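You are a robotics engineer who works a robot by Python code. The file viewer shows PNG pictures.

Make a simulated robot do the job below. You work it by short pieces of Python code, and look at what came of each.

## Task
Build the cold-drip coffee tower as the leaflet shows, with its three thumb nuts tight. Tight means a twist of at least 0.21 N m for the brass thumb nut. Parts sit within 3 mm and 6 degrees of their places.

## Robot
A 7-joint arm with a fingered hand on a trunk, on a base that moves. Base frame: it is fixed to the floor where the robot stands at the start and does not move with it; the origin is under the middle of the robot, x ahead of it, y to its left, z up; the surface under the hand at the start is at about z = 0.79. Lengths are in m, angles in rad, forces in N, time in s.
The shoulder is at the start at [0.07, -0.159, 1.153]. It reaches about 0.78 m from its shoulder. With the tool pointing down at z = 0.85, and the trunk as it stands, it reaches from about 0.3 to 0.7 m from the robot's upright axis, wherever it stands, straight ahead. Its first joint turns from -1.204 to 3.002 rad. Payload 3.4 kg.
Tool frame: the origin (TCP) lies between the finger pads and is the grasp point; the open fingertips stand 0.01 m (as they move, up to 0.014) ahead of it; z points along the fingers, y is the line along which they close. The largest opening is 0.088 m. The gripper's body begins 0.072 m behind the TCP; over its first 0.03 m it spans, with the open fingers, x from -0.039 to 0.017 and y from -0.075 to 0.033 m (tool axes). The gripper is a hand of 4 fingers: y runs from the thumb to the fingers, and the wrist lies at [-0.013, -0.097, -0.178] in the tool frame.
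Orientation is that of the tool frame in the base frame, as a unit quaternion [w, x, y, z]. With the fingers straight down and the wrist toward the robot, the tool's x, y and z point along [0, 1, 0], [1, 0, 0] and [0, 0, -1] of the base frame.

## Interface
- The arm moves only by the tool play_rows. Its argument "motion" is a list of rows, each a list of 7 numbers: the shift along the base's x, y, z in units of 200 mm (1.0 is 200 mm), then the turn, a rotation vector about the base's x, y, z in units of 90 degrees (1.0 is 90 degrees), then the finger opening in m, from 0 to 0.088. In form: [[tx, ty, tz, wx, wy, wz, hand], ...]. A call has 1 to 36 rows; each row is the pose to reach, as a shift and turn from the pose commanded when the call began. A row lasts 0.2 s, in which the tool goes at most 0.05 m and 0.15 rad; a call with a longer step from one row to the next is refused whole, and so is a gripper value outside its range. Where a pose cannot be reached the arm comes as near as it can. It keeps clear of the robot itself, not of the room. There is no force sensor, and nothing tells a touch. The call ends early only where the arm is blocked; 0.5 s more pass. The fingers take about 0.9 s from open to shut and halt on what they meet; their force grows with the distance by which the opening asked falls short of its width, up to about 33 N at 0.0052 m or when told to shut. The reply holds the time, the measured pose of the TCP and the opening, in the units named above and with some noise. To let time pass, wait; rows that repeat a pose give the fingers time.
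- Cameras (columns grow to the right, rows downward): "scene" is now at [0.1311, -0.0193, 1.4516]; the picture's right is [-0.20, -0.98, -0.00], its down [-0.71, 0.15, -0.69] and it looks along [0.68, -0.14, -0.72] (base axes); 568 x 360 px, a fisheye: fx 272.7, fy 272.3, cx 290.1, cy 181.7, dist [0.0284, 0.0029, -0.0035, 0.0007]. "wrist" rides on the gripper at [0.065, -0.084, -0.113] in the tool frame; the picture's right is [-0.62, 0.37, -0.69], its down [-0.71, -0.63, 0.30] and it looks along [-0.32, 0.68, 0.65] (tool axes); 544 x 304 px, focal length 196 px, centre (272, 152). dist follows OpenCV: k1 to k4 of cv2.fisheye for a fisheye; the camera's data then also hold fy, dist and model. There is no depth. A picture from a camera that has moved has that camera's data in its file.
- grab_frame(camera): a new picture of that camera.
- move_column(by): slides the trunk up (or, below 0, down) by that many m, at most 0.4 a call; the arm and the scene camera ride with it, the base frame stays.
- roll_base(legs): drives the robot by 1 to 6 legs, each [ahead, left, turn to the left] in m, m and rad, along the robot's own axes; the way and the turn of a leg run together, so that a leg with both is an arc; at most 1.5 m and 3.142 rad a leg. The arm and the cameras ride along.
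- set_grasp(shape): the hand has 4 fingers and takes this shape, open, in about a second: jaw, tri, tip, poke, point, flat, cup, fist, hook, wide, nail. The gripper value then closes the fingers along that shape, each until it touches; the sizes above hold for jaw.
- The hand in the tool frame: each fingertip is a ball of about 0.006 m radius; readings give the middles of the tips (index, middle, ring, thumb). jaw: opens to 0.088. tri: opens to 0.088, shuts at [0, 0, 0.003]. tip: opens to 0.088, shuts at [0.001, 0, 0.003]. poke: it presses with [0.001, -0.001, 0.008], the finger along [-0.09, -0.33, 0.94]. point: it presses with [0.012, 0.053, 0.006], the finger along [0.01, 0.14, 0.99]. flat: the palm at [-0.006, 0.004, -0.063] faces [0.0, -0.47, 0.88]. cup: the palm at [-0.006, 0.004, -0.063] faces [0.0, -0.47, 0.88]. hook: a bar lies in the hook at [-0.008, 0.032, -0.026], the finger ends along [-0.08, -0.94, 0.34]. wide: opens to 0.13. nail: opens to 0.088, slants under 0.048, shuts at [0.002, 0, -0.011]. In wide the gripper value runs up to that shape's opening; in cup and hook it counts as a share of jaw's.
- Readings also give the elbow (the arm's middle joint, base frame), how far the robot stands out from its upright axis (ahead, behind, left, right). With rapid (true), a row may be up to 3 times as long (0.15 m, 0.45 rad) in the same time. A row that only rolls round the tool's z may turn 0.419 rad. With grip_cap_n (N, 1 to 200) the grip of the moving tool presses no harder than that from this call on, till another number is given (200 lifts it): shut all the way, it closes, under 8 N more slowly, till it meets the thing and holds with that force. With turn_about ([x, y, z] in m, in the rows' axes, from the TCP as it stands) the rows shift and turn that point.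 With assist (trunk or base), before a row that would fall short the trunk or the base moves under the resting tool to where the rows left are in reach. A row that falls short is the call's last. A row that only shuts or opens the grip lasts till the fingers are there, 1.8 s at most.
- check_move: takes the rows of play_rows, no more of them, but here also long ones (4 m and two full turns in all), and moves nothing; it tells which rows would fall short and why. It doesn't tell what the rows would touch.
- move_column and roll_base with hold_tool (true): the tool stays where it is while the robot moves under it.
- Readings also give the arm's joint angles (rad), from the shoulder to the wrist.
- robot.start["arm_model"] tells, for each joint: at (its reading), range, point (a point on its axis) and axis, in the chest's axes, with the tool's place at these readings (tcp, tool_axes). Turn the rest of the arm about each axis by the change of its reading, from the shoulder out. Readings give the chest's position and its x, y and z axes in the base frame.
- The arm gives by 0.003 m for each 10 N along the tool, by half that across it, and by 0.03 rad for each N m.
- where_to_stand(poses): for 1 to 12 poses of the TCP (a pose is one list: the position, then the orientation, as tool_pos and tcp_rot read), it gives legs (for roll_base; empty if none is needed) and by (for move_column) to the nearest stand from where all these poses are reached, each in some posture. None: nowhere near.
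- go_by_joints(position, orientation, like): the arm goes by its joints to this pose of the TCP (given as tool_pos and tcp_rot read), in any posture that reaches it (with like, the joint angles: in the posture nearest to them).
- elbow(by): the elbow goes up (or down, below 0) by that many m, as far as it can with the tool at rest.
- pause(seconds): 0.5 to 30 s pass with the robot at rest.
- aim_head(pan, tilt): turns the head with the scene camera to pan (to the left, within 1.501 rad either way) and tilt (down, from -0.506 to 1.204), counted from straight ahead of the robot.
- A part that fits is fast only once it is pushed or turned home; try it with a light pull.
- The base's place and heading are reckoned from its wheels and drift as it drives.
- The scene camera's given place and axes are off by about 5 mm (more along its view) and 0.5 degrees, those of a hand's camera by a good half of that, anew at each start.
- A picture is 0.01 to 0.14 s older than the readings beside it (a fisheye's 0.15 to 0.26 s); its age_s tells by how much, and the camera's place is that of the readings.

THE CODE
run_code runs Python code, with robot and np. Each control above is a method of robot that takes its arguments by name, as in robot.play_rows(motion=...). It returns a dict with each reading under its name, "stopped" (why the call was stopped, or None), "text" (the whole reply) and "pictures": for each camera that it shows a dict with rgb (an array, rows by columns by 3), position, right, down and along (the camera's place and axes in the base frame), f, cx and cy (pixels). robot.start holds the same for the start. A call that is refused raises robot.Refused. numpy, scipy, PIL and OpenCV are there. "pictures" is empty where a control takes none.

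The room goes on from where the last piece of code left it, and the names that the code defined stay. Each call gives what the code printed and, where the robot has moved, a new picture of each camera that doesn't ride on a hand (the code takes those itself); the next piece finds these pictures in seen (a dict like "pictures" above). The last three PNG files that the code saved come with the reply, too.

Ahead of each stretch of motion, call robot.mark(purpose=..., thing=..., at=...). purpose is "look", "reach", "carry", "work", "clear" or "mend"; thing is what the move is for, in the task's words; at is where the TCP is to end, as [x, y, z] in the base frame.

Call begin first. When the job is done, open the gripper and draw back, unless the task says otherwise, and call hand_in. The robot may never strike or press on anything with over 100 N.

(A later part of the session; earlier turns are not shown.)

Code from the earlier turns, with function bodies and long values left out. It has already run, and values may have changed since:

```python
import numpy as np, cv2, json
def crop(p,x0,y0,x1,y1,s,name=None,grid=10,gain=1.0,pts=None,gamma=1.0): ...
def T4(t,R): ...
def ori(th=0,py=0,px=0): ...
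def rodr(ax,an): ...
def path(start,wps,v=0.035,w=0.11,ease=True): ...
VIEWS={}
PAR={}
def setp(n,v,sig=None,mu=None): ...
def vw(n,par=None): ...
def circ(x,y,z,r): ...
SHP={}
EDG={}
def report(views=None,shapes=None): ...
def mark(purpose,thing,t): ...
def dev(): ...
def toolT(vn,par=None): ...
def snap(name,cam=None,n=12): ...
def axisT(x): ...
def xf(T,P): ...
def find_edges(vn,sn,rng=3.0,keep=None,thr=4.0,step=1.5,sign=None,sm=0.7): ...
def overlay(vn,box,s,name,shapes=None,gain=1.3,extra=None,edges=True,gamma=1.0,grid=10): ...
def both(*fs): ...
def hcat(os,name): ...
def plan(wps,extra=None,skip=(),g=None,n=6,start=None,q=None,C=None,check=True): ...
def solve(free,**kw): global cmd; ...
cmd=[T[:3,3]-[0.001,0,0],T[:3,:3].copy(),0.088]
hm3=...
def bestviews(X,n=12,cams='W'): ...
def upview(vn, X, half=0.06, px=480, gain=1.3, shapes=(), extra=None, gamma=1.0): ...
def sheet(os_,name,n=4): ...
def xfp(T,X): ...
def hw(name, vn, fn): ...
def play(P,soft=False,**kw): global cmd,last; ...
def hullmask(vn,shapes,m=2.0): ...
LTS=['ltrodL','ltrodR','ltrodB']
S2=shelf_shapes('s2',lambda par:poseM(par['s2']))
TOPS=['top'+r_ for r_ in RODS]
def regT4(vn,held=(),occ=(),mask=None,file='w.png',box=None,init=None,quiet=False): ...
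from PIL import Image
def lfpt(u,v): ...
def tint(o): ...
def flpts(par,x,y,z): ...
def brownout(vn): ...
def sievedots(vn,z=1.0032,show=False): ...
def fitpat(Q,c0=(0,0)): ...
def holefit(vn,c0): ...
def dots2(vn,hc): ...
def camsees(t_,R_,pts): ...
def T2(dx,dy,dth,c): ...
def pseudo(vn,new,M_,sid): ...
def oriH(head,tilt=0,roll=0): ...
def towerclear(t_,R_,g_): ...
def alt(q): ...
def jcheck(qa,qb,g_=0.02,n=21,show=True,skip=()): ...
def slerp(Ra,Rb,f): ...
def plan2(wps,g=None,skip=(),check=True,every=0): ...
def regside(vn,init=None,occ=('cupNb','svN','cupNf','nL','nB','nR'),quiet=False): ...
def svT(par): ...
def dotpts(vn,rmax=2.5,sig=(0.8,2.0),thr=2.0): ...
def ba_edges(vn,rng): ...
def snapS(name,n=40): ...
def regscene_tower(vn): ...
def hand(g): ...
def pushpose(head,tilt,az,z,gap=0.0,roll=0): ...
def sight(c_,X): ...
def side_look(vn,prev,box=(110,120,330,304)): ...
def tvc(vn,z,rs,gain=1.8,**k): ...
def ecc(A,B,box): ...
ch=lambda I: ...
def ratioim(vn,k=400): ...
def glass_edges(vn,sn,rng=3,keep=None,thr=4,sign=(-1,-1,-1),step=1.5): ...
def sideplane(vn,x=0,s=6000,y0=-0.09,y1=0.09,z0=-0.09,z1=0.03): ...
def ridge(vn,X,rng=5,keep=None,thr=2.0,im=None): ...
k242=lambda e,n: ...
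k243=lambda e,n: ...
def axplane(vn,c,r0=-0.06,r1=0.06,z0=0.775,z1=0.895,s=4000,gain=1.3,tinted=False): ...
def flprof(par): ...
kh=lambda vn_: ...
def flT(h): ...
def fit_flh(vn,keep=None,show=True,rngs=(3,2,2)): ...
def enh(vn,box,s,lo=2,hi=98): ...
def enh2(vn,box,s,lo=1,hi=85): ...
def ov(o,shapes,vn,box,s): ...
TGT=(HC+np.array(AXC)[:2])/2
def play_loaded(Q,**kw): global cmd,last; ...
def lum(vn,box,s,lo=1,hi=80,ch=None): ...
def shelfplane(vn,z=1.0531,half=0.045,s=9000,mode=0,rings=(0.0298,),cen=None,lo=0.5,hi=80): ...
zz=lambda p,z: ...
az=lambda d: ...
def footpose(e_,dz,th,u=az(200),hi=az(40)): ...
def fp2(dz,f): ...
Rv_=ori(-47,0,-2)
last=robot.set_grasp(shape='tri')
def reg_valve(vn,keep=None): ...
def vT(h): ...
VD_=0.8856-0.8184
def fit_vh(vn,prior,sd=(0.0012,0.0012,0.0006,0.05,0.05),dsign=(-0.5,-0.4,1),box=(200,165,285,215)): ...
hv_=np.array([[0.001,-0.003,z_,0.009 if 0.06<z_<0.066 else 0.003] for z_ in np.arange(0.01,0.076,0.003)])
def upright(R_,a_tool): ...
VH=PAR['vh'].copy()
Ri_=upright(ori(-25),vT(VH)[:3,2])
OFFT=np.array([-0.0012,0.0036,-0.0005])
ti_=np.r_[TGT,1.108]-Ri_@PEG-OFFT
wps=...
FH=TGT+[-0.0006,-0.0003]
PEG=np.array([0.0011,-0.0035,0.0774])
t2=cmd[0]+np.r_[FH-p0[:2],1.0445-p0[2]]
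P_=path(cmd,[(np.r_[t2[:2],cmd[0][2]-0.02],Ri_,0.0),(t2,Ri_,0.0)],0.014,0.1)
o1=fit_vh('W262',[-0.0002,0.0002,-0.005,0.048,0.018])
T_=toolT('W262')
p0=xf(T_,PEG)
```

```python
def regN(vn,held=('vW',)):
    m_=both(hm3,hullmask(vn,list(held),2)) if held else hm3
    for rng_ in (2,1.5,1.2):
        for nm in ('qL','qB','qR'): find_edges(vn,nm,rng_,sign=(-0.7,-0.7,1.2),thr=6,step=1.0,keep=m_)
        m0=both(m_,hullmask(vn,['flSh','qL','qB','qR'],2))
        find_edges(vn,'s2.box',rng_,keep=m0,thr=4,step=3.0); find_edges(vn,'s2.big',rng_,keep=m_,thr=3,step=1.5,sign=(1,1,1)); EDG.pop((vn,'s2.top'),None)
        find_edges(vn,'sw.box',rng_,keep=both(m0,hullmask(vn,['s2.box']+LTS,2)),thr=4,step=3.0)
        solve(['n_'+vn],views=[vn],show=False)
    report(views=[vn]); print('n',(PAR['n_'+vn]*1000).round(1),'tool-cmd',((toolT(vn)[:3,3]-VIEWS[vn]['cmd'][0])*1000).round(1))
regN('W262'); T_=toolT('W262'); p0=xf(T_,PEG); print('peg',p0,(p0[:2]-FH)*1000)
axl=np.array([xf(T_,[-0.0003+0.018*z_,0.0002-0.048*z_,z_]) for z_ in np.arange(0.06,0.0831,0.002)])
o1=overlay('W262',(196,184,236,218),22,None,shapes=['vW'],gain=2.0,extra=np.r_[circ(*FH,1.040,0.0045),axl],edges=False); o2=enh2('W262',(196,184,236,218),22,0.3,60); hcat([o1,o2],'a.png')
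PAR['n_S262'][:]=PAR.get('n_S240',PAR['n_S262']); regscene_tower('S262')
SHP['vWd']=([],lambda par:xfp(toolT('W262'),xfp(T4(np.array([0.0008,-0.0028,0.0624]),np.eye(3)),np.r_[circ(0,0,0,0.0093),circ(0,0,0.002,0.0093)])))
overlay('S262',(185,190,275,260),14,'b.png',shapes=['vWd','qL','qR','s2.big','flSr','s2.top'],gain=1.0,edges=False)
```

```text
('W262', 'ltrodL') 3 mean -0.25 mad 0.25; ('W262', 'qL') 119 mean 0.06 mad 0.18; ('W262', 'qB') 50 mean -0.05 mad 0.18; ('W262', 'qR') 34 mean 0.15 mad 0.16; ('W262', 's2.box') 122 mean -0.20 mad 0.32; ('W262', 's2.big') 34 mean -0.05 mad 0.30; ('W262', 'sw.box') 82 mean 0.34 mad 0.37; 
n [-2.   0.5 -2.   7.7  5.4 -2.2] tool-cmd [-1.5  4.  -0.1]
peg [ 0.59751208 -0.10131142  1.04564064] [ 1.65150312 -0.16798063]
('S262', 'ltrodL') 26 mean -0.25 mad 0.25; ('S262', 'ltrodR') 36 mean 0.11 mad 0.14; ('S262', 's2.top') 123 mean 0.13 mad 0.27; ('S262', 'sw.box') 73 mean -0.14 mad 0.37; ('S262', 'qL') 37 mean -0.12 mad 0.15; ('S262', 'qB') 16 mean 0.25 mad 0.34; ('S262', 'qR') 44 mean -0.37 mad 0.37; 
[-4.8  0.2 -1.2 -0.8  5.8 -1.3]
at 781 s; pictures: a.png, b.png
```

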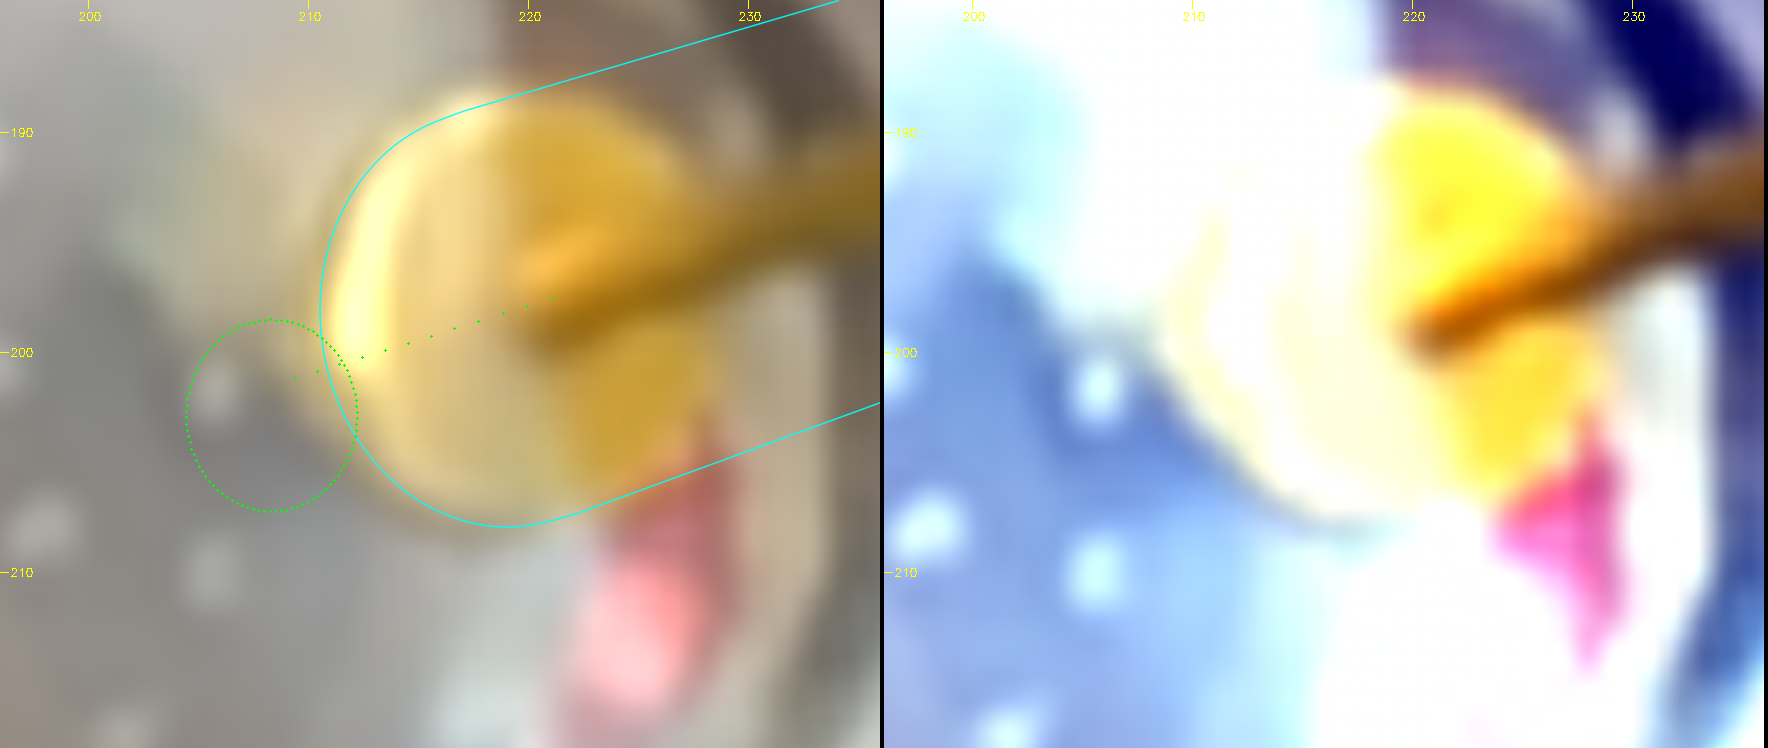

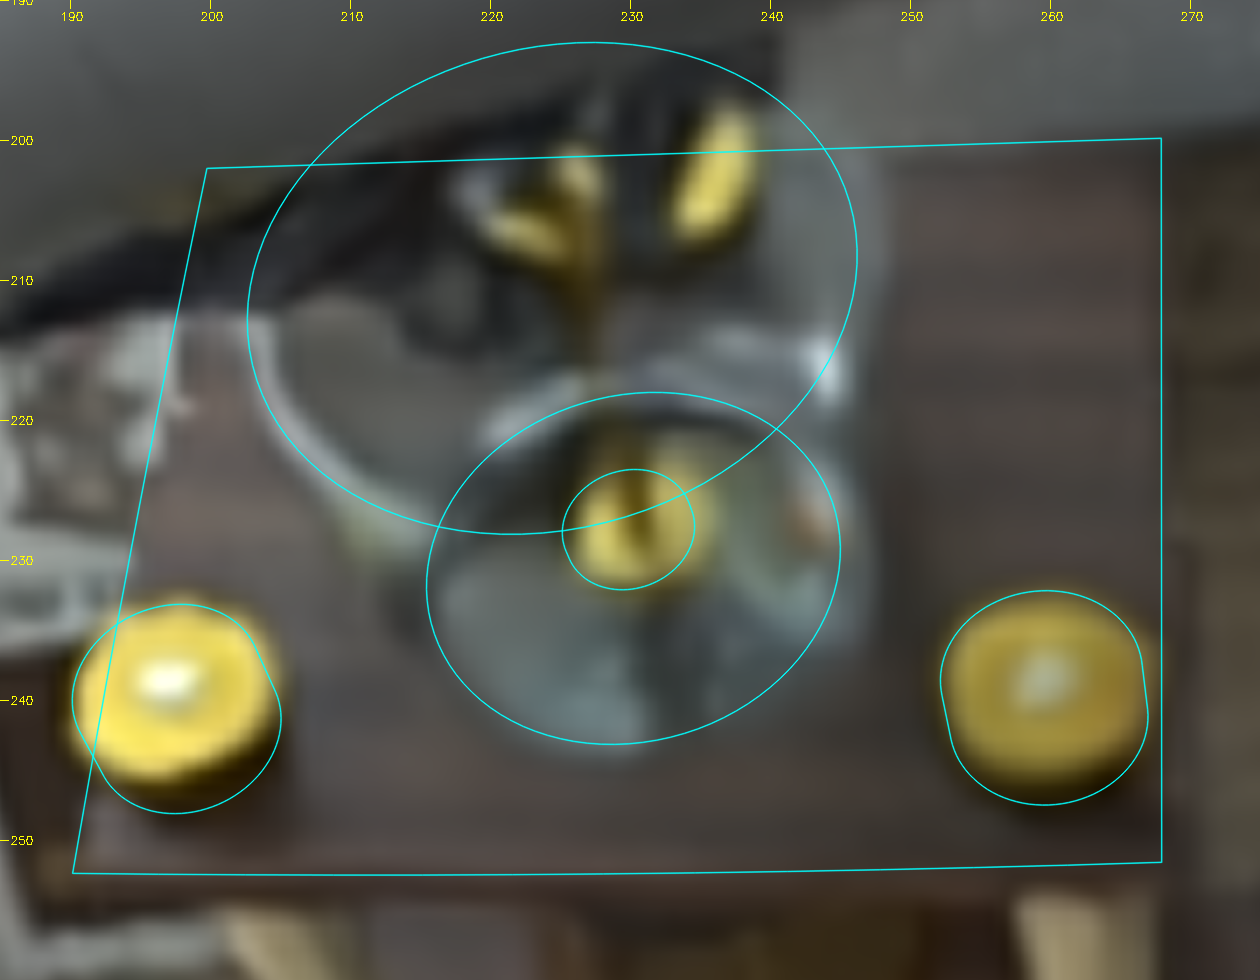

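```python
t_=cmd[0]+[-0.0017,0.0004,-0.002]
play([(t_,Ri_,0.0)]*3,grip_cap_n=6); dev()
def valve_look(vn,prev):
    snap(vn,n=40); PAR['n_'+vn][:]=PAR['n_'+prev]; setp('n_'+vn,PAR['n_'+vn],[.002]*3+[.003]*3,mu=[0]*6)
    o0=fit_vh(vn,[-0.0002,0.0002,-0.005,0.048,0.018]); hw('vW',vn,lambda par:np.r_[SHP['vHd'][1](par),SHP['vHk'][1](par)])
    regN(vn); T_=toolT(vn); p0=xf(T_,PEG); print('peg',p0,(p0[:2]-FH)*1000)
    axl=np.array([xf(T_,[-0.0003+0.018*z_,0.0002-0.048*z_,z_]) for z_ in np.arange(0.06,0.0831,0.002)])
    o1=overlay(vn,(196,184,236,218),16,None,shapes=['vW'],gain=2.0,extra=np.r_[circ(*FH,1.040,0.0045),axl],edges=False); o2=enh2(vn,(196,184,236,218),16,0.3,60); hcat([o1,o2,o0],'a.png')
valve_look('W263','W262')
```

```text
t 781.5 pos [ 0.5962 -0.1013  1.1216] err mm [-1.   2.6  0.4] mrad [-4.  3. -3.] open 0.006 stopped None
  actual [ 0.596  -0.1017  1.1202] dev mm [-1.2  2.2 -1. ] mrad [-2.   2.6 -2.4]
('T263', 'vHk') 19 mean 0.04 mad 0.18; ('T263', 'vHd') 51 mean 0.31 mad 0.31; 
W263 vh [ 0.3  0.2 -5.7 55.1 14.6] disc [ 1.2 -3.2 61.4] peg [ 1.3 -3.8 73.3]
('W263', 'qL') 124 mean 0.12 mad 0.22; ('W263', 'qB') 49 mean -0.06 mad 0.15; ('W263', 'qR') 52 mean 0.07 mad 0.19; ('W263', 's2.box') 123 mean -0.19 mad 0.24; ('W263', 's2.big') 31 mean -0.20 mad 0.46; ('W263', 'sw.box') 82 mean 0.14 mad 0.36; 
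n [-2.1  0.3 -1.6  5.2  5.6 -1.2] tool-cmd [-1.5  4.1 -0.9]
peg [ 0.5957806  -0.10081738  1.04288881] [-0.07997195  0.32605337]
at 782 s; pictures: scene, a.png
```

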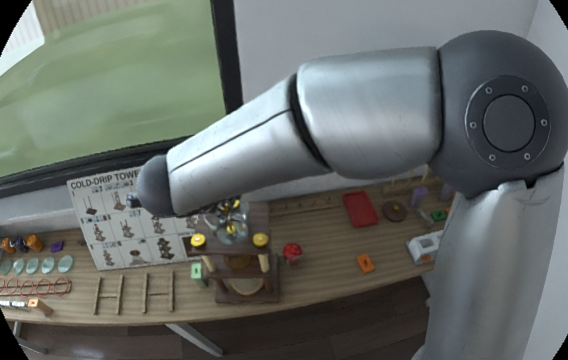

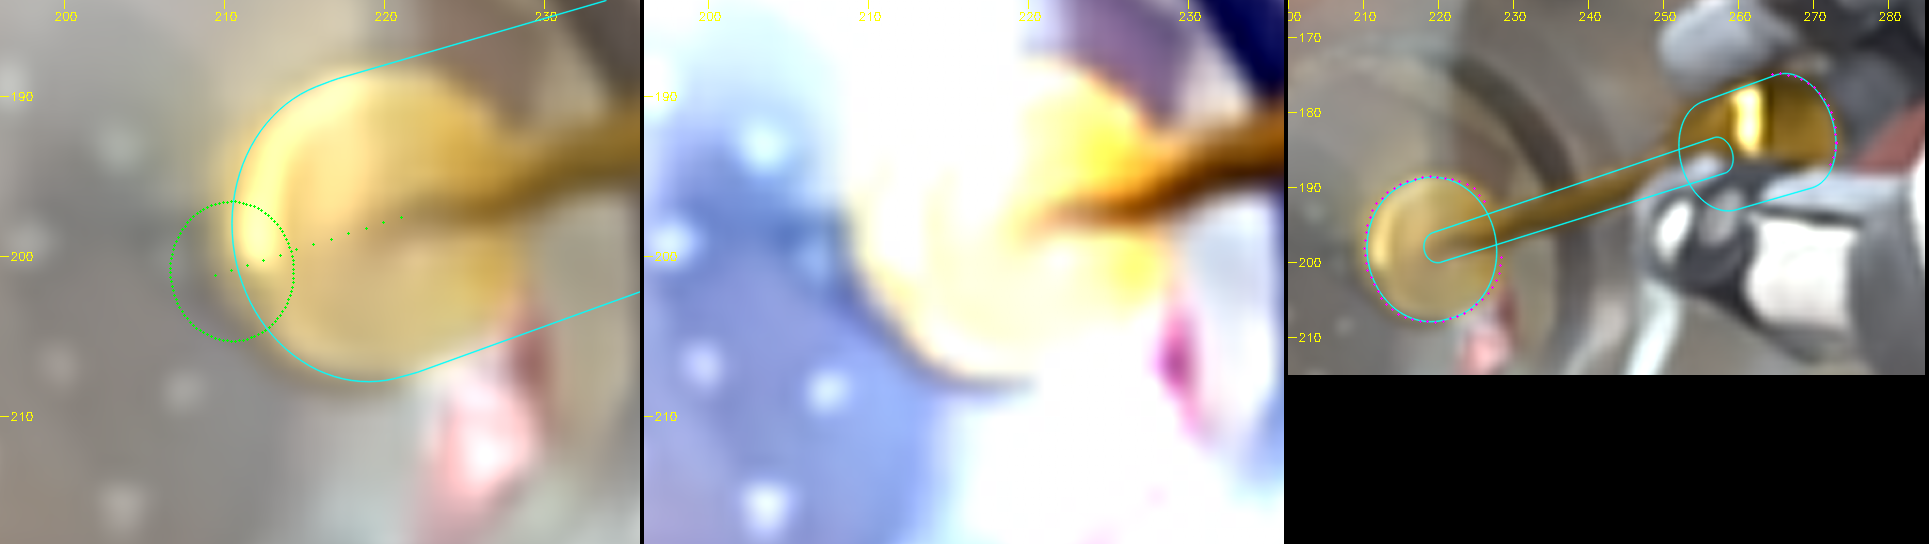

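```python
t_=cmd[0]+[0,-0.0003,0]
play([(t_-[0,0,dz],Ri_,0.0) for dz in (0.002,0.004,0.006,0.008,0.008)],grip_cap_n=6); dev(); print(last['fingertips'])
valve_look('W264','W263')
```

```text
t 782.9 pos [ 0.5965 -0.1016  1.114 ] err mm [-0.6  2.6  0.8] mrad [-4.  3. -3.] open 0.006 stopped None
  actual [ 0.5958 -0.1019  1.1126] dev mm [-1.4  2.3 -0.6] mrad [-2.   3.  -2.5]
[[0.0078, 0.0068, 0.0037], [-0.0064, 0.0098, 0.0033], [-0.0211, -0.004, -0.0548], [-0.0002, -0.011, 0.0017]]
('T264', 'vHk') 18 mean 0.04 mad 0.16; ('T264', 'vHd') 47 mean 0.08 mad 0.11; 
W264 vh [-0.   0.5 -5.4 56.  21.7] disc [ 1.3 -2.9 61.7] peg [ 1.6 -3.6 73.7]
('W264', 'qL') 125 mean 0.15 mad 0.22; ('W264', 'qB') 49 mean -0.11 mad 0.21; ('W264', 'qR') 54 mean 0.02 mad 0.21; ('W264', 's2.box') 126 mean -0.20 mad 0.33; ('W264', 's2.big') 37 mean -0.06 mad 0.58; ('W264', 'sw.box') 85 mean 0.15 mad 0.27; 
n [-1.9  0.8 -1.5  5.4  6.  -1.7] tool-cmd [-2.   3.7 -0.5]
peg [ 0.59524865 -0.10155396  1.03530189] [-0.61193103 -0.41052458]
at 783 s; pictures: scene, a.png
```

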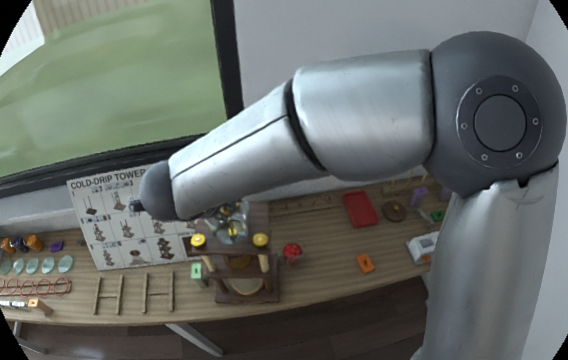

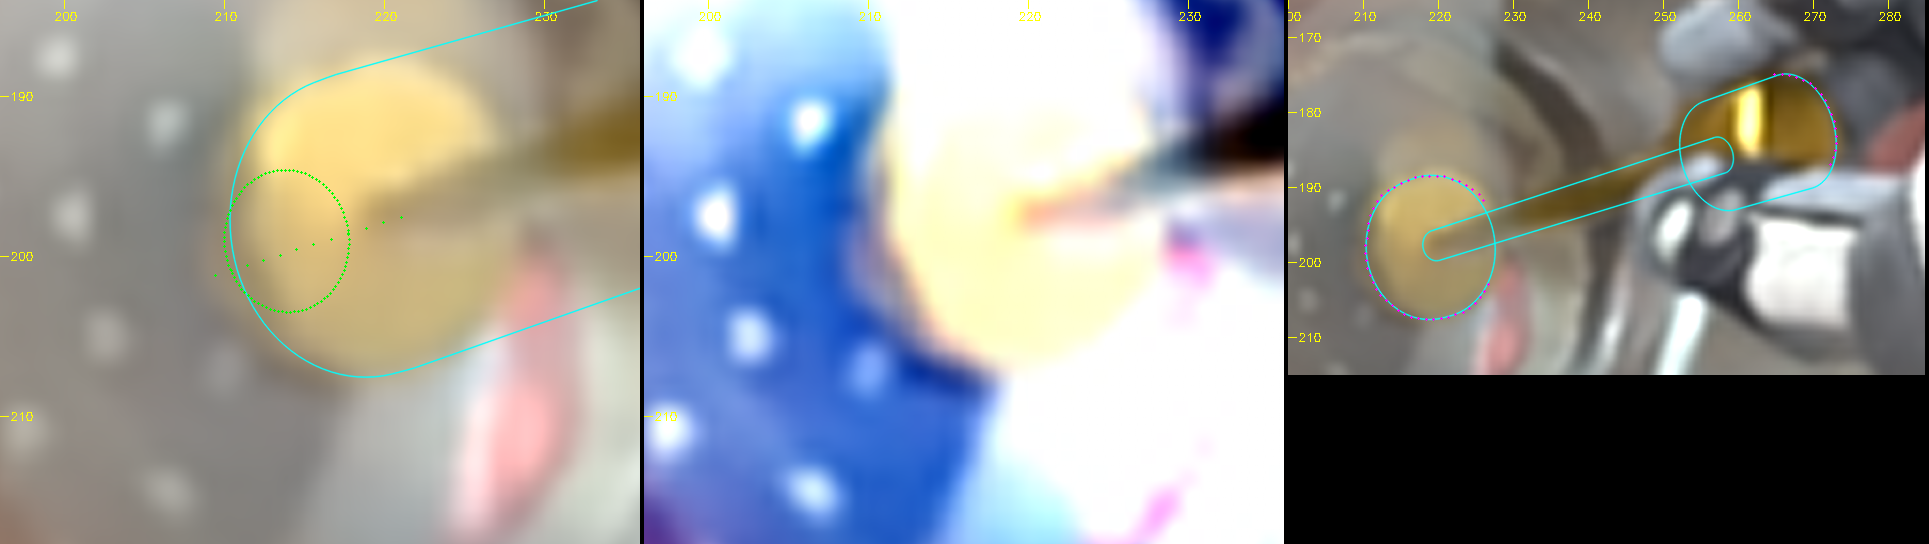

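```python
def sideplane2(vn,x,s=9000,y0=-0.03,y1=0.06,z0=-0.06,z1=0.02): return sideplane(vn,x,s,y0,y1,z0,z1)
hcat([sideplane2('W264',0.0075),sideplane2('W264',0.0135)],'a.png')
T_=toolT('W264'); Ti=np.linalg.inv(T_); rim=xfp(Ti,circ(*(TGT+[-0.0008,-0.001]),1.1205,0.0375)); i_=np.argsort(np.abs(rim[:,0]-0.0075)+(rim[:,1]<0))[:1]; print('rim in tool',rim[i_]*1000)
overlay('W264',(225,110,330,230),9,'b.png',shapes=['flSr'],gain=1.3,edges=False)
for g_ in (0.006,0.016,0.022):
    for dz in (0,0.008):
        H_=hand(g_); rim2=rim-[0,0,dz]; print(g_,dz,{k:round(float((np.linalg.norm(S[:,None,:3]-rim2[None],axis=2).min(1)-S[:,3]).min()*1000),1) for k,S in H_.items()})
```

```text
rim in tool [[ 7.7639199  37.84679542 -5.94142337]]
0.006 0 {'fing': 8.5, 'thumb': 16.3, 'palm': 46.8, 'wrist': 78.5, 'cam': 111.3}
0.006 0.008 {'fing': 3.5, 'thumb': 14.3, 'palm': 38.9, 'wrist': 70.7, 'cam': 103.6}
0.016 0 {'fing': 6.4, 'thumb': 12.5, 'palm': 46.8, 'wrist': 78.5, 'cam': 111.3}
0.016 0.008 {'fing': 1.5, 'thumb': 10.8, 'palm': 38.9, 'wrist': 70.7, 'cam': 103.6}
0.022 0 {'fing': 5.0, 'thumb': 9.9, 'palm': 46.8, 'wrist': 78.5, 'cam': 111.3}
0.022 0.008 {'fing': 0.3, 'thumb': 8.7, 'palm': 38.9, 'wrist': 70.7, 'cam': 103.6}
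at 783 s; pictures: a.png, b.png
```

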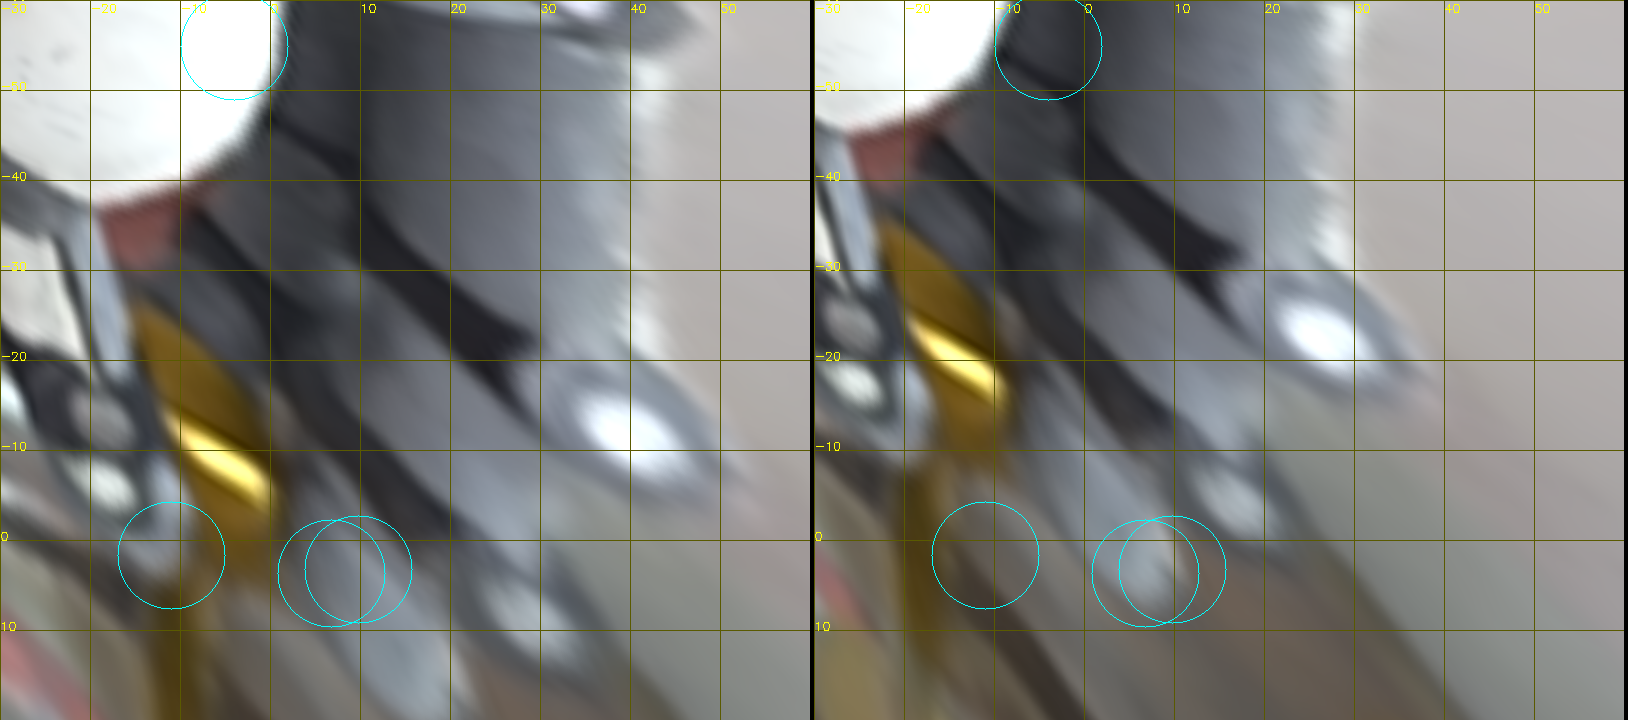

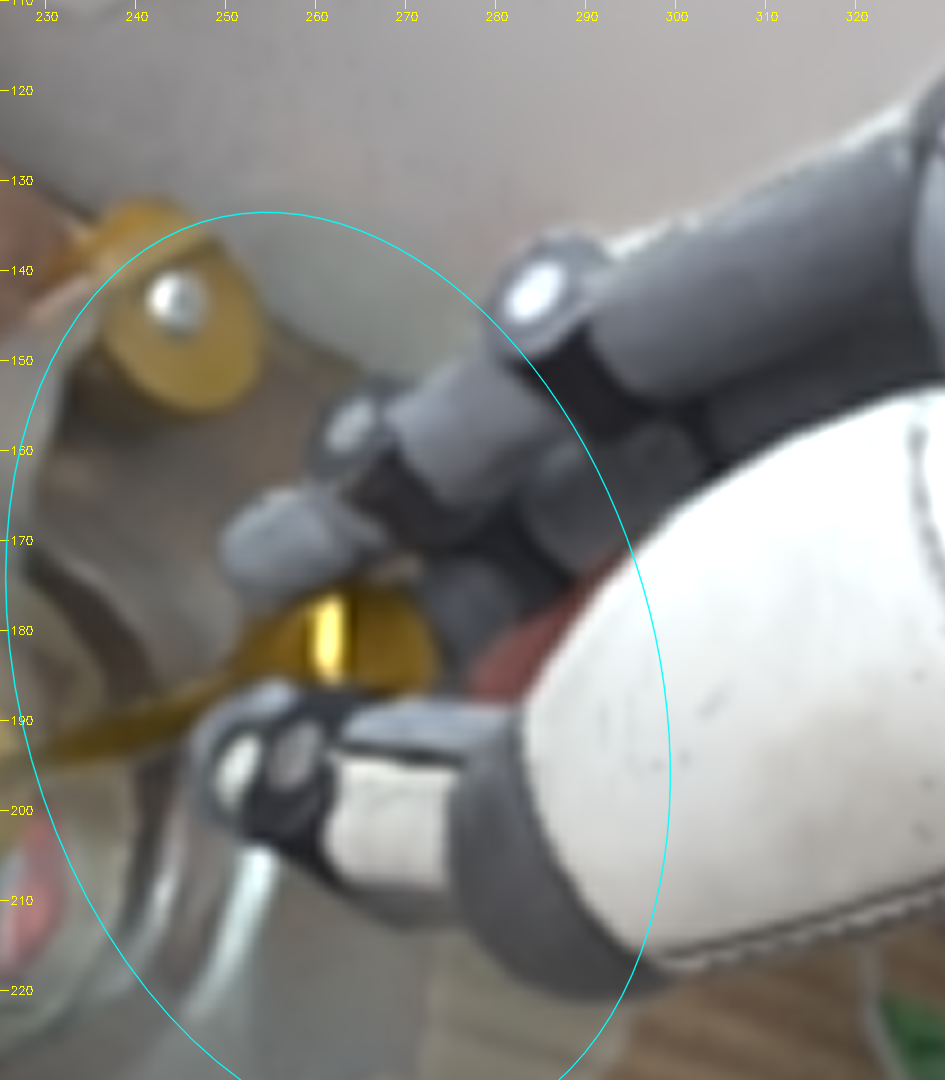

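```python
t_=cmd[0]+[0.0003,0,0]
play([(t_-[0,0,dz],Ri_,0.0) for dz in (0.002,0.0042,0.0062,0.008,0.008)],grip_cap_n=6); dev(); print(last['fingertips'])
valve_look('W265','W264'); print('disc bottom z',xf(toolT('W265'),[0.0008,-0.003,0.0654]))
```

```text
t 784.0 pos [ 0.5959 -0.1026  1.1066] err mm [-1.5  1.6  1.4] mrad [-2.  1. -1.] open 0.0061 stopped None
  actual [ 0.5964 -0.1025  1.1057] dev mm [-1.1  1.7  0.5] mrad [-1.8  1.1 -2.3]
[[0.0078, 0.0068, 0.0037], [-0.0064, 0.0098, 0.0033], [-0.0211, -0.004, -0.0548], [-0.0002, -0.011, 0.0017]]
('T265', 'vHk') 19 mean 0.03 mad 0.04; ('T265', 'vHd') 50 mean 0.19 mad 0.19; 
W265 vh [ 0.1  0.5 -5.7 60.1 16.2] disc [ 1.1 -3.2 61.3] peg [ 1.3 -4.  73.3]
('W265', 'qL') 130 mean 0.17 mad 0.22; ('W265', 'qB') 50 mean -0.07 mad 0.09; ('W265', 'qR') 57 mean 0.06 mad 0.17; ('W265', 's2.box') 118 mean -0.08 mad 0.21; ('W265', 's2.big') 25 mean -0.07 mad 0.45; ('W265', 'sw.box') 88 mean 0.18 mad 0.30; 
n [-2.   0.7 -2.   5.5  5.3 -1.6] tool-cmd [-2.   3.7  0.8]
peg [ 0.59575287 -0.10147422  1.02854759] [-0.10770709 -0.33078872]
disc bottom z [ 0.59561764 -0.10142591  1.04056089]
at 784 s; pictures: scene, a.png
```

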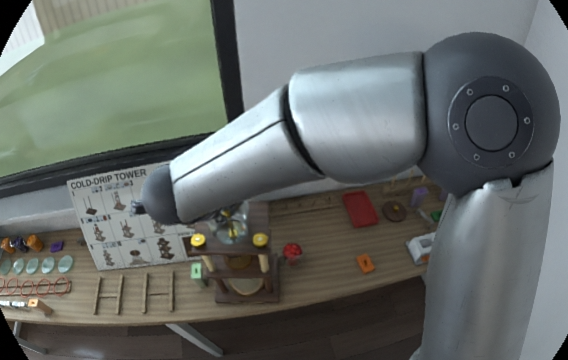

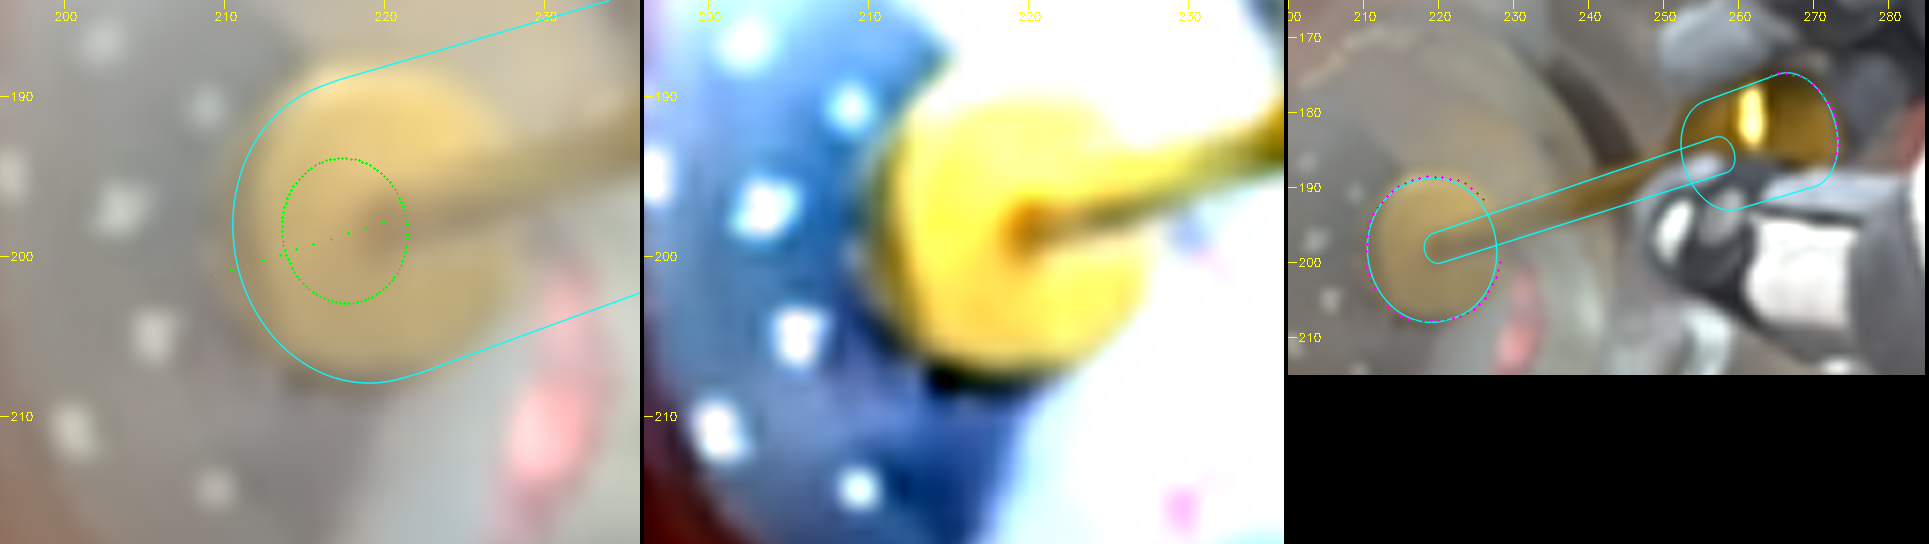

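```python
mark('clear','brass valve',cmd[0]+[0,0,0.05])
t_=cmd[0]+[0,0,0.0008]
play([(t_,Ri_,0.014),(t_,Ri_,0.019),(t_+[0,0,0.004],Ri_,0.019),(t_+[0,0,0.014],Ri_,0.019),(t_+[0,0,0.028],Ri_,0.019),(t_+[0,0,0.038],Ri_,0.021),(t_+[0,0,0.038],Ri_,0.021)],grip_cap_n=6); dev(); print(last['fingertips'])
snap('W266',n=40); snapS('S266',60); PAR['n_W266'][:]=PAR['n_W265']; setp('n_W266',PAR['n_W266'],[.002]*3+[.003]*3,mu=[0]*6)
setp('vS',[FH[0],FH[1],1.0405,0,0],[0.002,0.002,0.0007,0.06,0.06])
SHP['vSk']=(['vS'],lambda par:xfp(axisT(par['vS']),np.r_[circ(0,0,0.0702-0.0003,0.0061),circ(0,0,0.0702-0.0117,0.0061)]))
SHP['vSs']=(['vS'],lambda par:xfp(axisT(par['vS']),np.r_[circ(0,0,0.058,0.002),circ(0,0,0.003,0.002)]))
SHP['vSd']=(['vS'],lambda par:xfp(axisT(par['vS']),np.r_[circ(0,0,0.003,0.0093),circ(0,0,0.0014,0.0093)]))
regN('W266',held=('vSk','vSd'))
hcat([overlay('W266',(165,135,290,260),7.5,None,shapes=['vSk','vSs','vSd','flSr','s2.big','qB','qR'],gain=1.3,edges=False),crop(vw('W266'),165,135,290,260,7.5,gain=1.3)],'a.png')
```

```text
t 786.5 pos [ 0.5965 -0.1017  1.1429] err mm [-1.   2.5 -1.1] mrad [-1.  3. -3.] open 0.0206 stopped None
  actual [ 0.5958 -0.102   1.1428] dev mm [-1.7  2.2 -1.3] mrad [-0.9  2.7 -2.8]
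[[0.0065, 0.0157, 0.0036], [-0.0067, 0.0165, 0.0029], [-0.0206, -0.0064, -0.0465], [-0.0005, -0.0173, 0.0026]]
('W266', 'qL') 115 mean -0.10 mad 0.26; ('W266', 'qB') 44 mean -0.04 mad 0.11; ('W266', 'qR') 38 mean 0.17 mad 0.25; ('W266', 's2.box') 118 mean -0.08 mad 0.28; ('W266', 's2.big') 45 mean 0.03 mad 0.25; ('W266', 'sw.box') 79 mean 0.17 mad 0.30; 
n [-2.   1.2 -2.1  6.3  6.1 -3.4] tool-cmd [-2.8  3.9 -0.8]
at 787 s; pictures: scene, a.png
```

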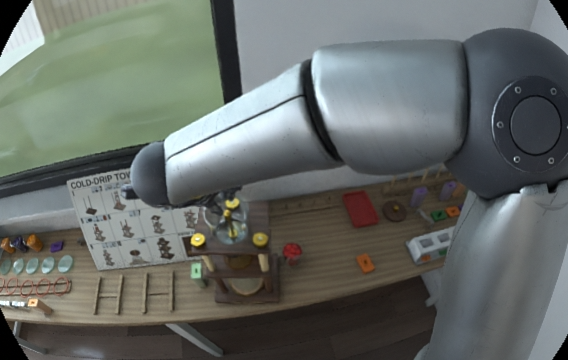

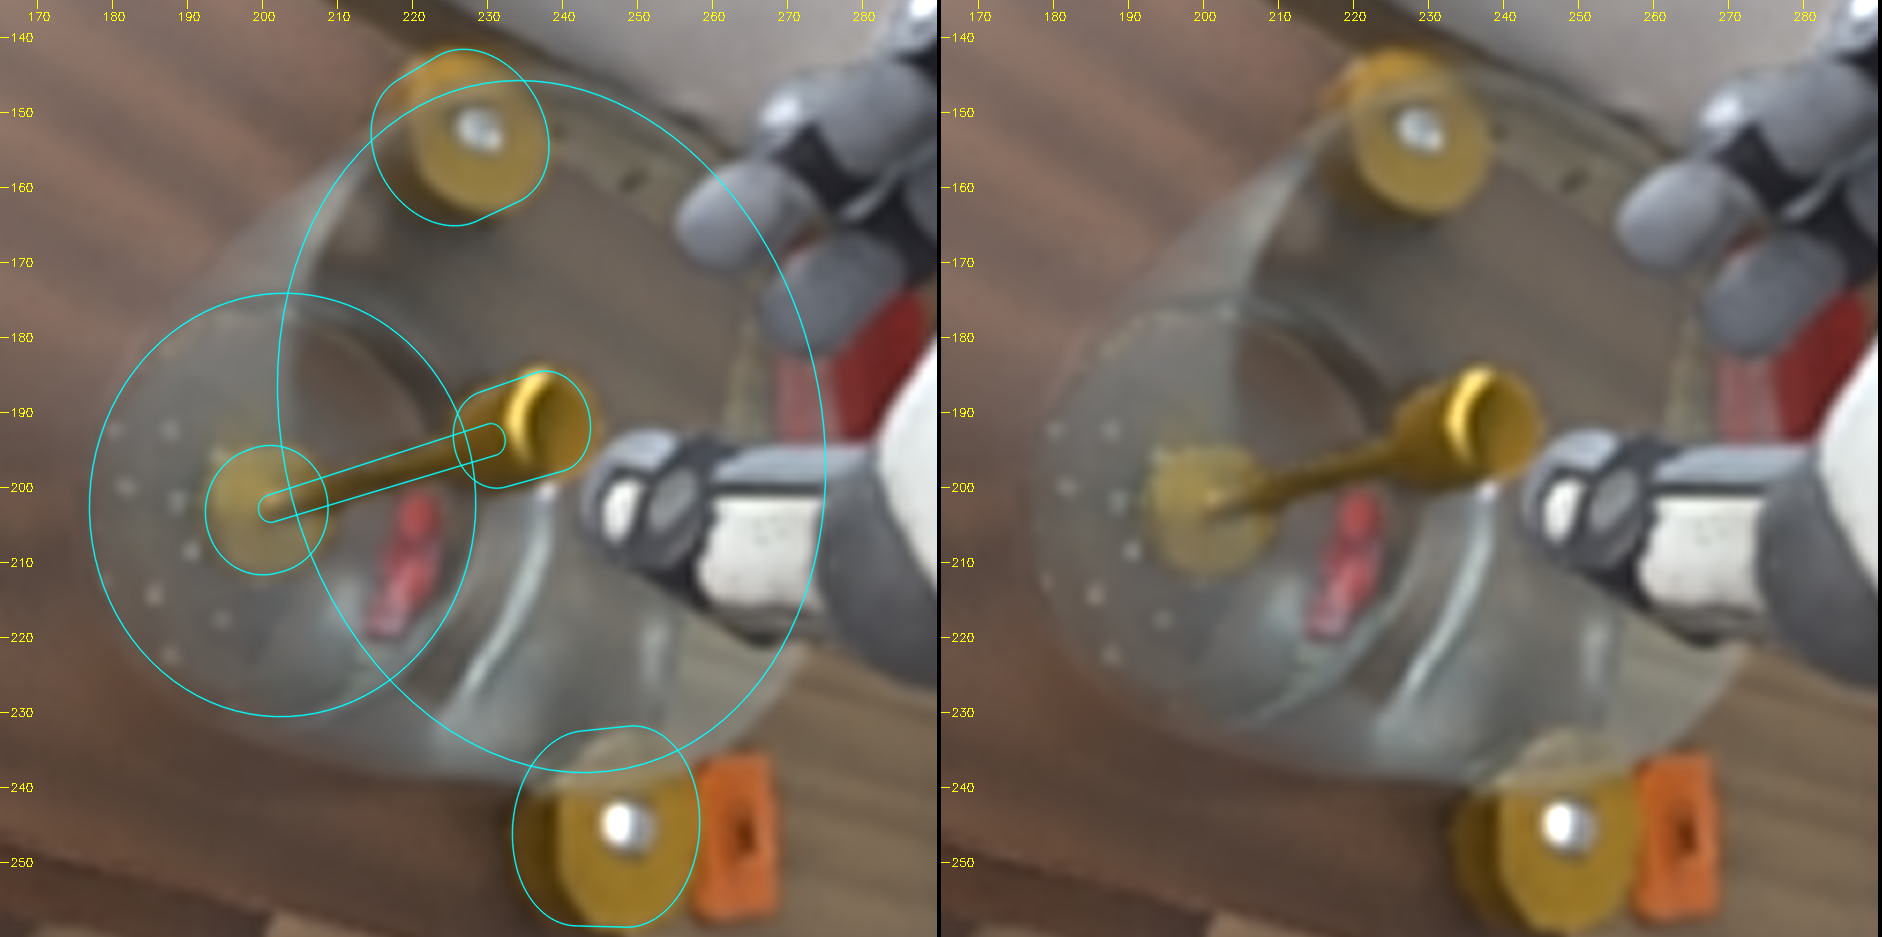

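```python
print(bestviews(PAR['lknob']-[0,0,0.015],20))
setp('lp',[0.7376,-0.6075],[0.004,0.004]); setp('lz',[0.803,0.797,0.042,0.820,0.0085],[0.003,0.003,0.002,0.003,0.001])
SHP['ldi']=(['lp','lz'],lambda par:np.r_[circ(*par['lp'],par['lz'][0],par['lz'][2]),circ(*par['lp'],par['lz'][1],par['lz'][2])])
SHP['lkn']=(['lp','lz'],lambda par:np.r_[circ(*par['lp'],par['lz'][0],par['lz'][4]),circ(*par['lp'],par['lz'][3],par['lz'][4])])
LV=['W242','W243','W245','W30','W109','W108','W78','W101','W115','W1','W257','W258']
sheet([upview(v_,np.r_[PAR['lp'],0.805],0.055,470,1.7,shapes=['ldi','lkn']) for v_ in LV],'a.png')
sheet([axplane(v_,PAR['lp'],z0=0.765,z1=0.835,r0=-0.055,r1=0.055,s=5500,gain=2.6) for v_ in ('W109','W108','W78','W115','W243','W101')],'b.png',3)
```

```text
[(1.92, 'W259', -104, 30), (1.93, 'W258', -104, 30), (2.02, 'W260', -104, 34), (2.18, 'W30', -2, 47), (2.19, 'W109', -101, 28), (2.25, 'W108', -101, 30), (2.41, 'W116', -100, 25), (2.45, 'W115', -100, 28), (2.65, 'W124', -99, 25), (2.7, 'W1', -37, 47), (2.71, 'W2', -37, 47), (3.44, 'W234', -79, 34), (3.45, 'W235', -78, 34), (3.51, 'W1233', -76, 33), (3.51, 'W198', -92, 33), (3.51, 'W199', -91, 33), (3.51, 'W233', -77, 33), (3.54, 'W185', -90, 34), (3.54, 'W204', -91, 33), (3.57, 'W207', -90, 32)]
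at 787 s; pictures: a.png, b.png
```

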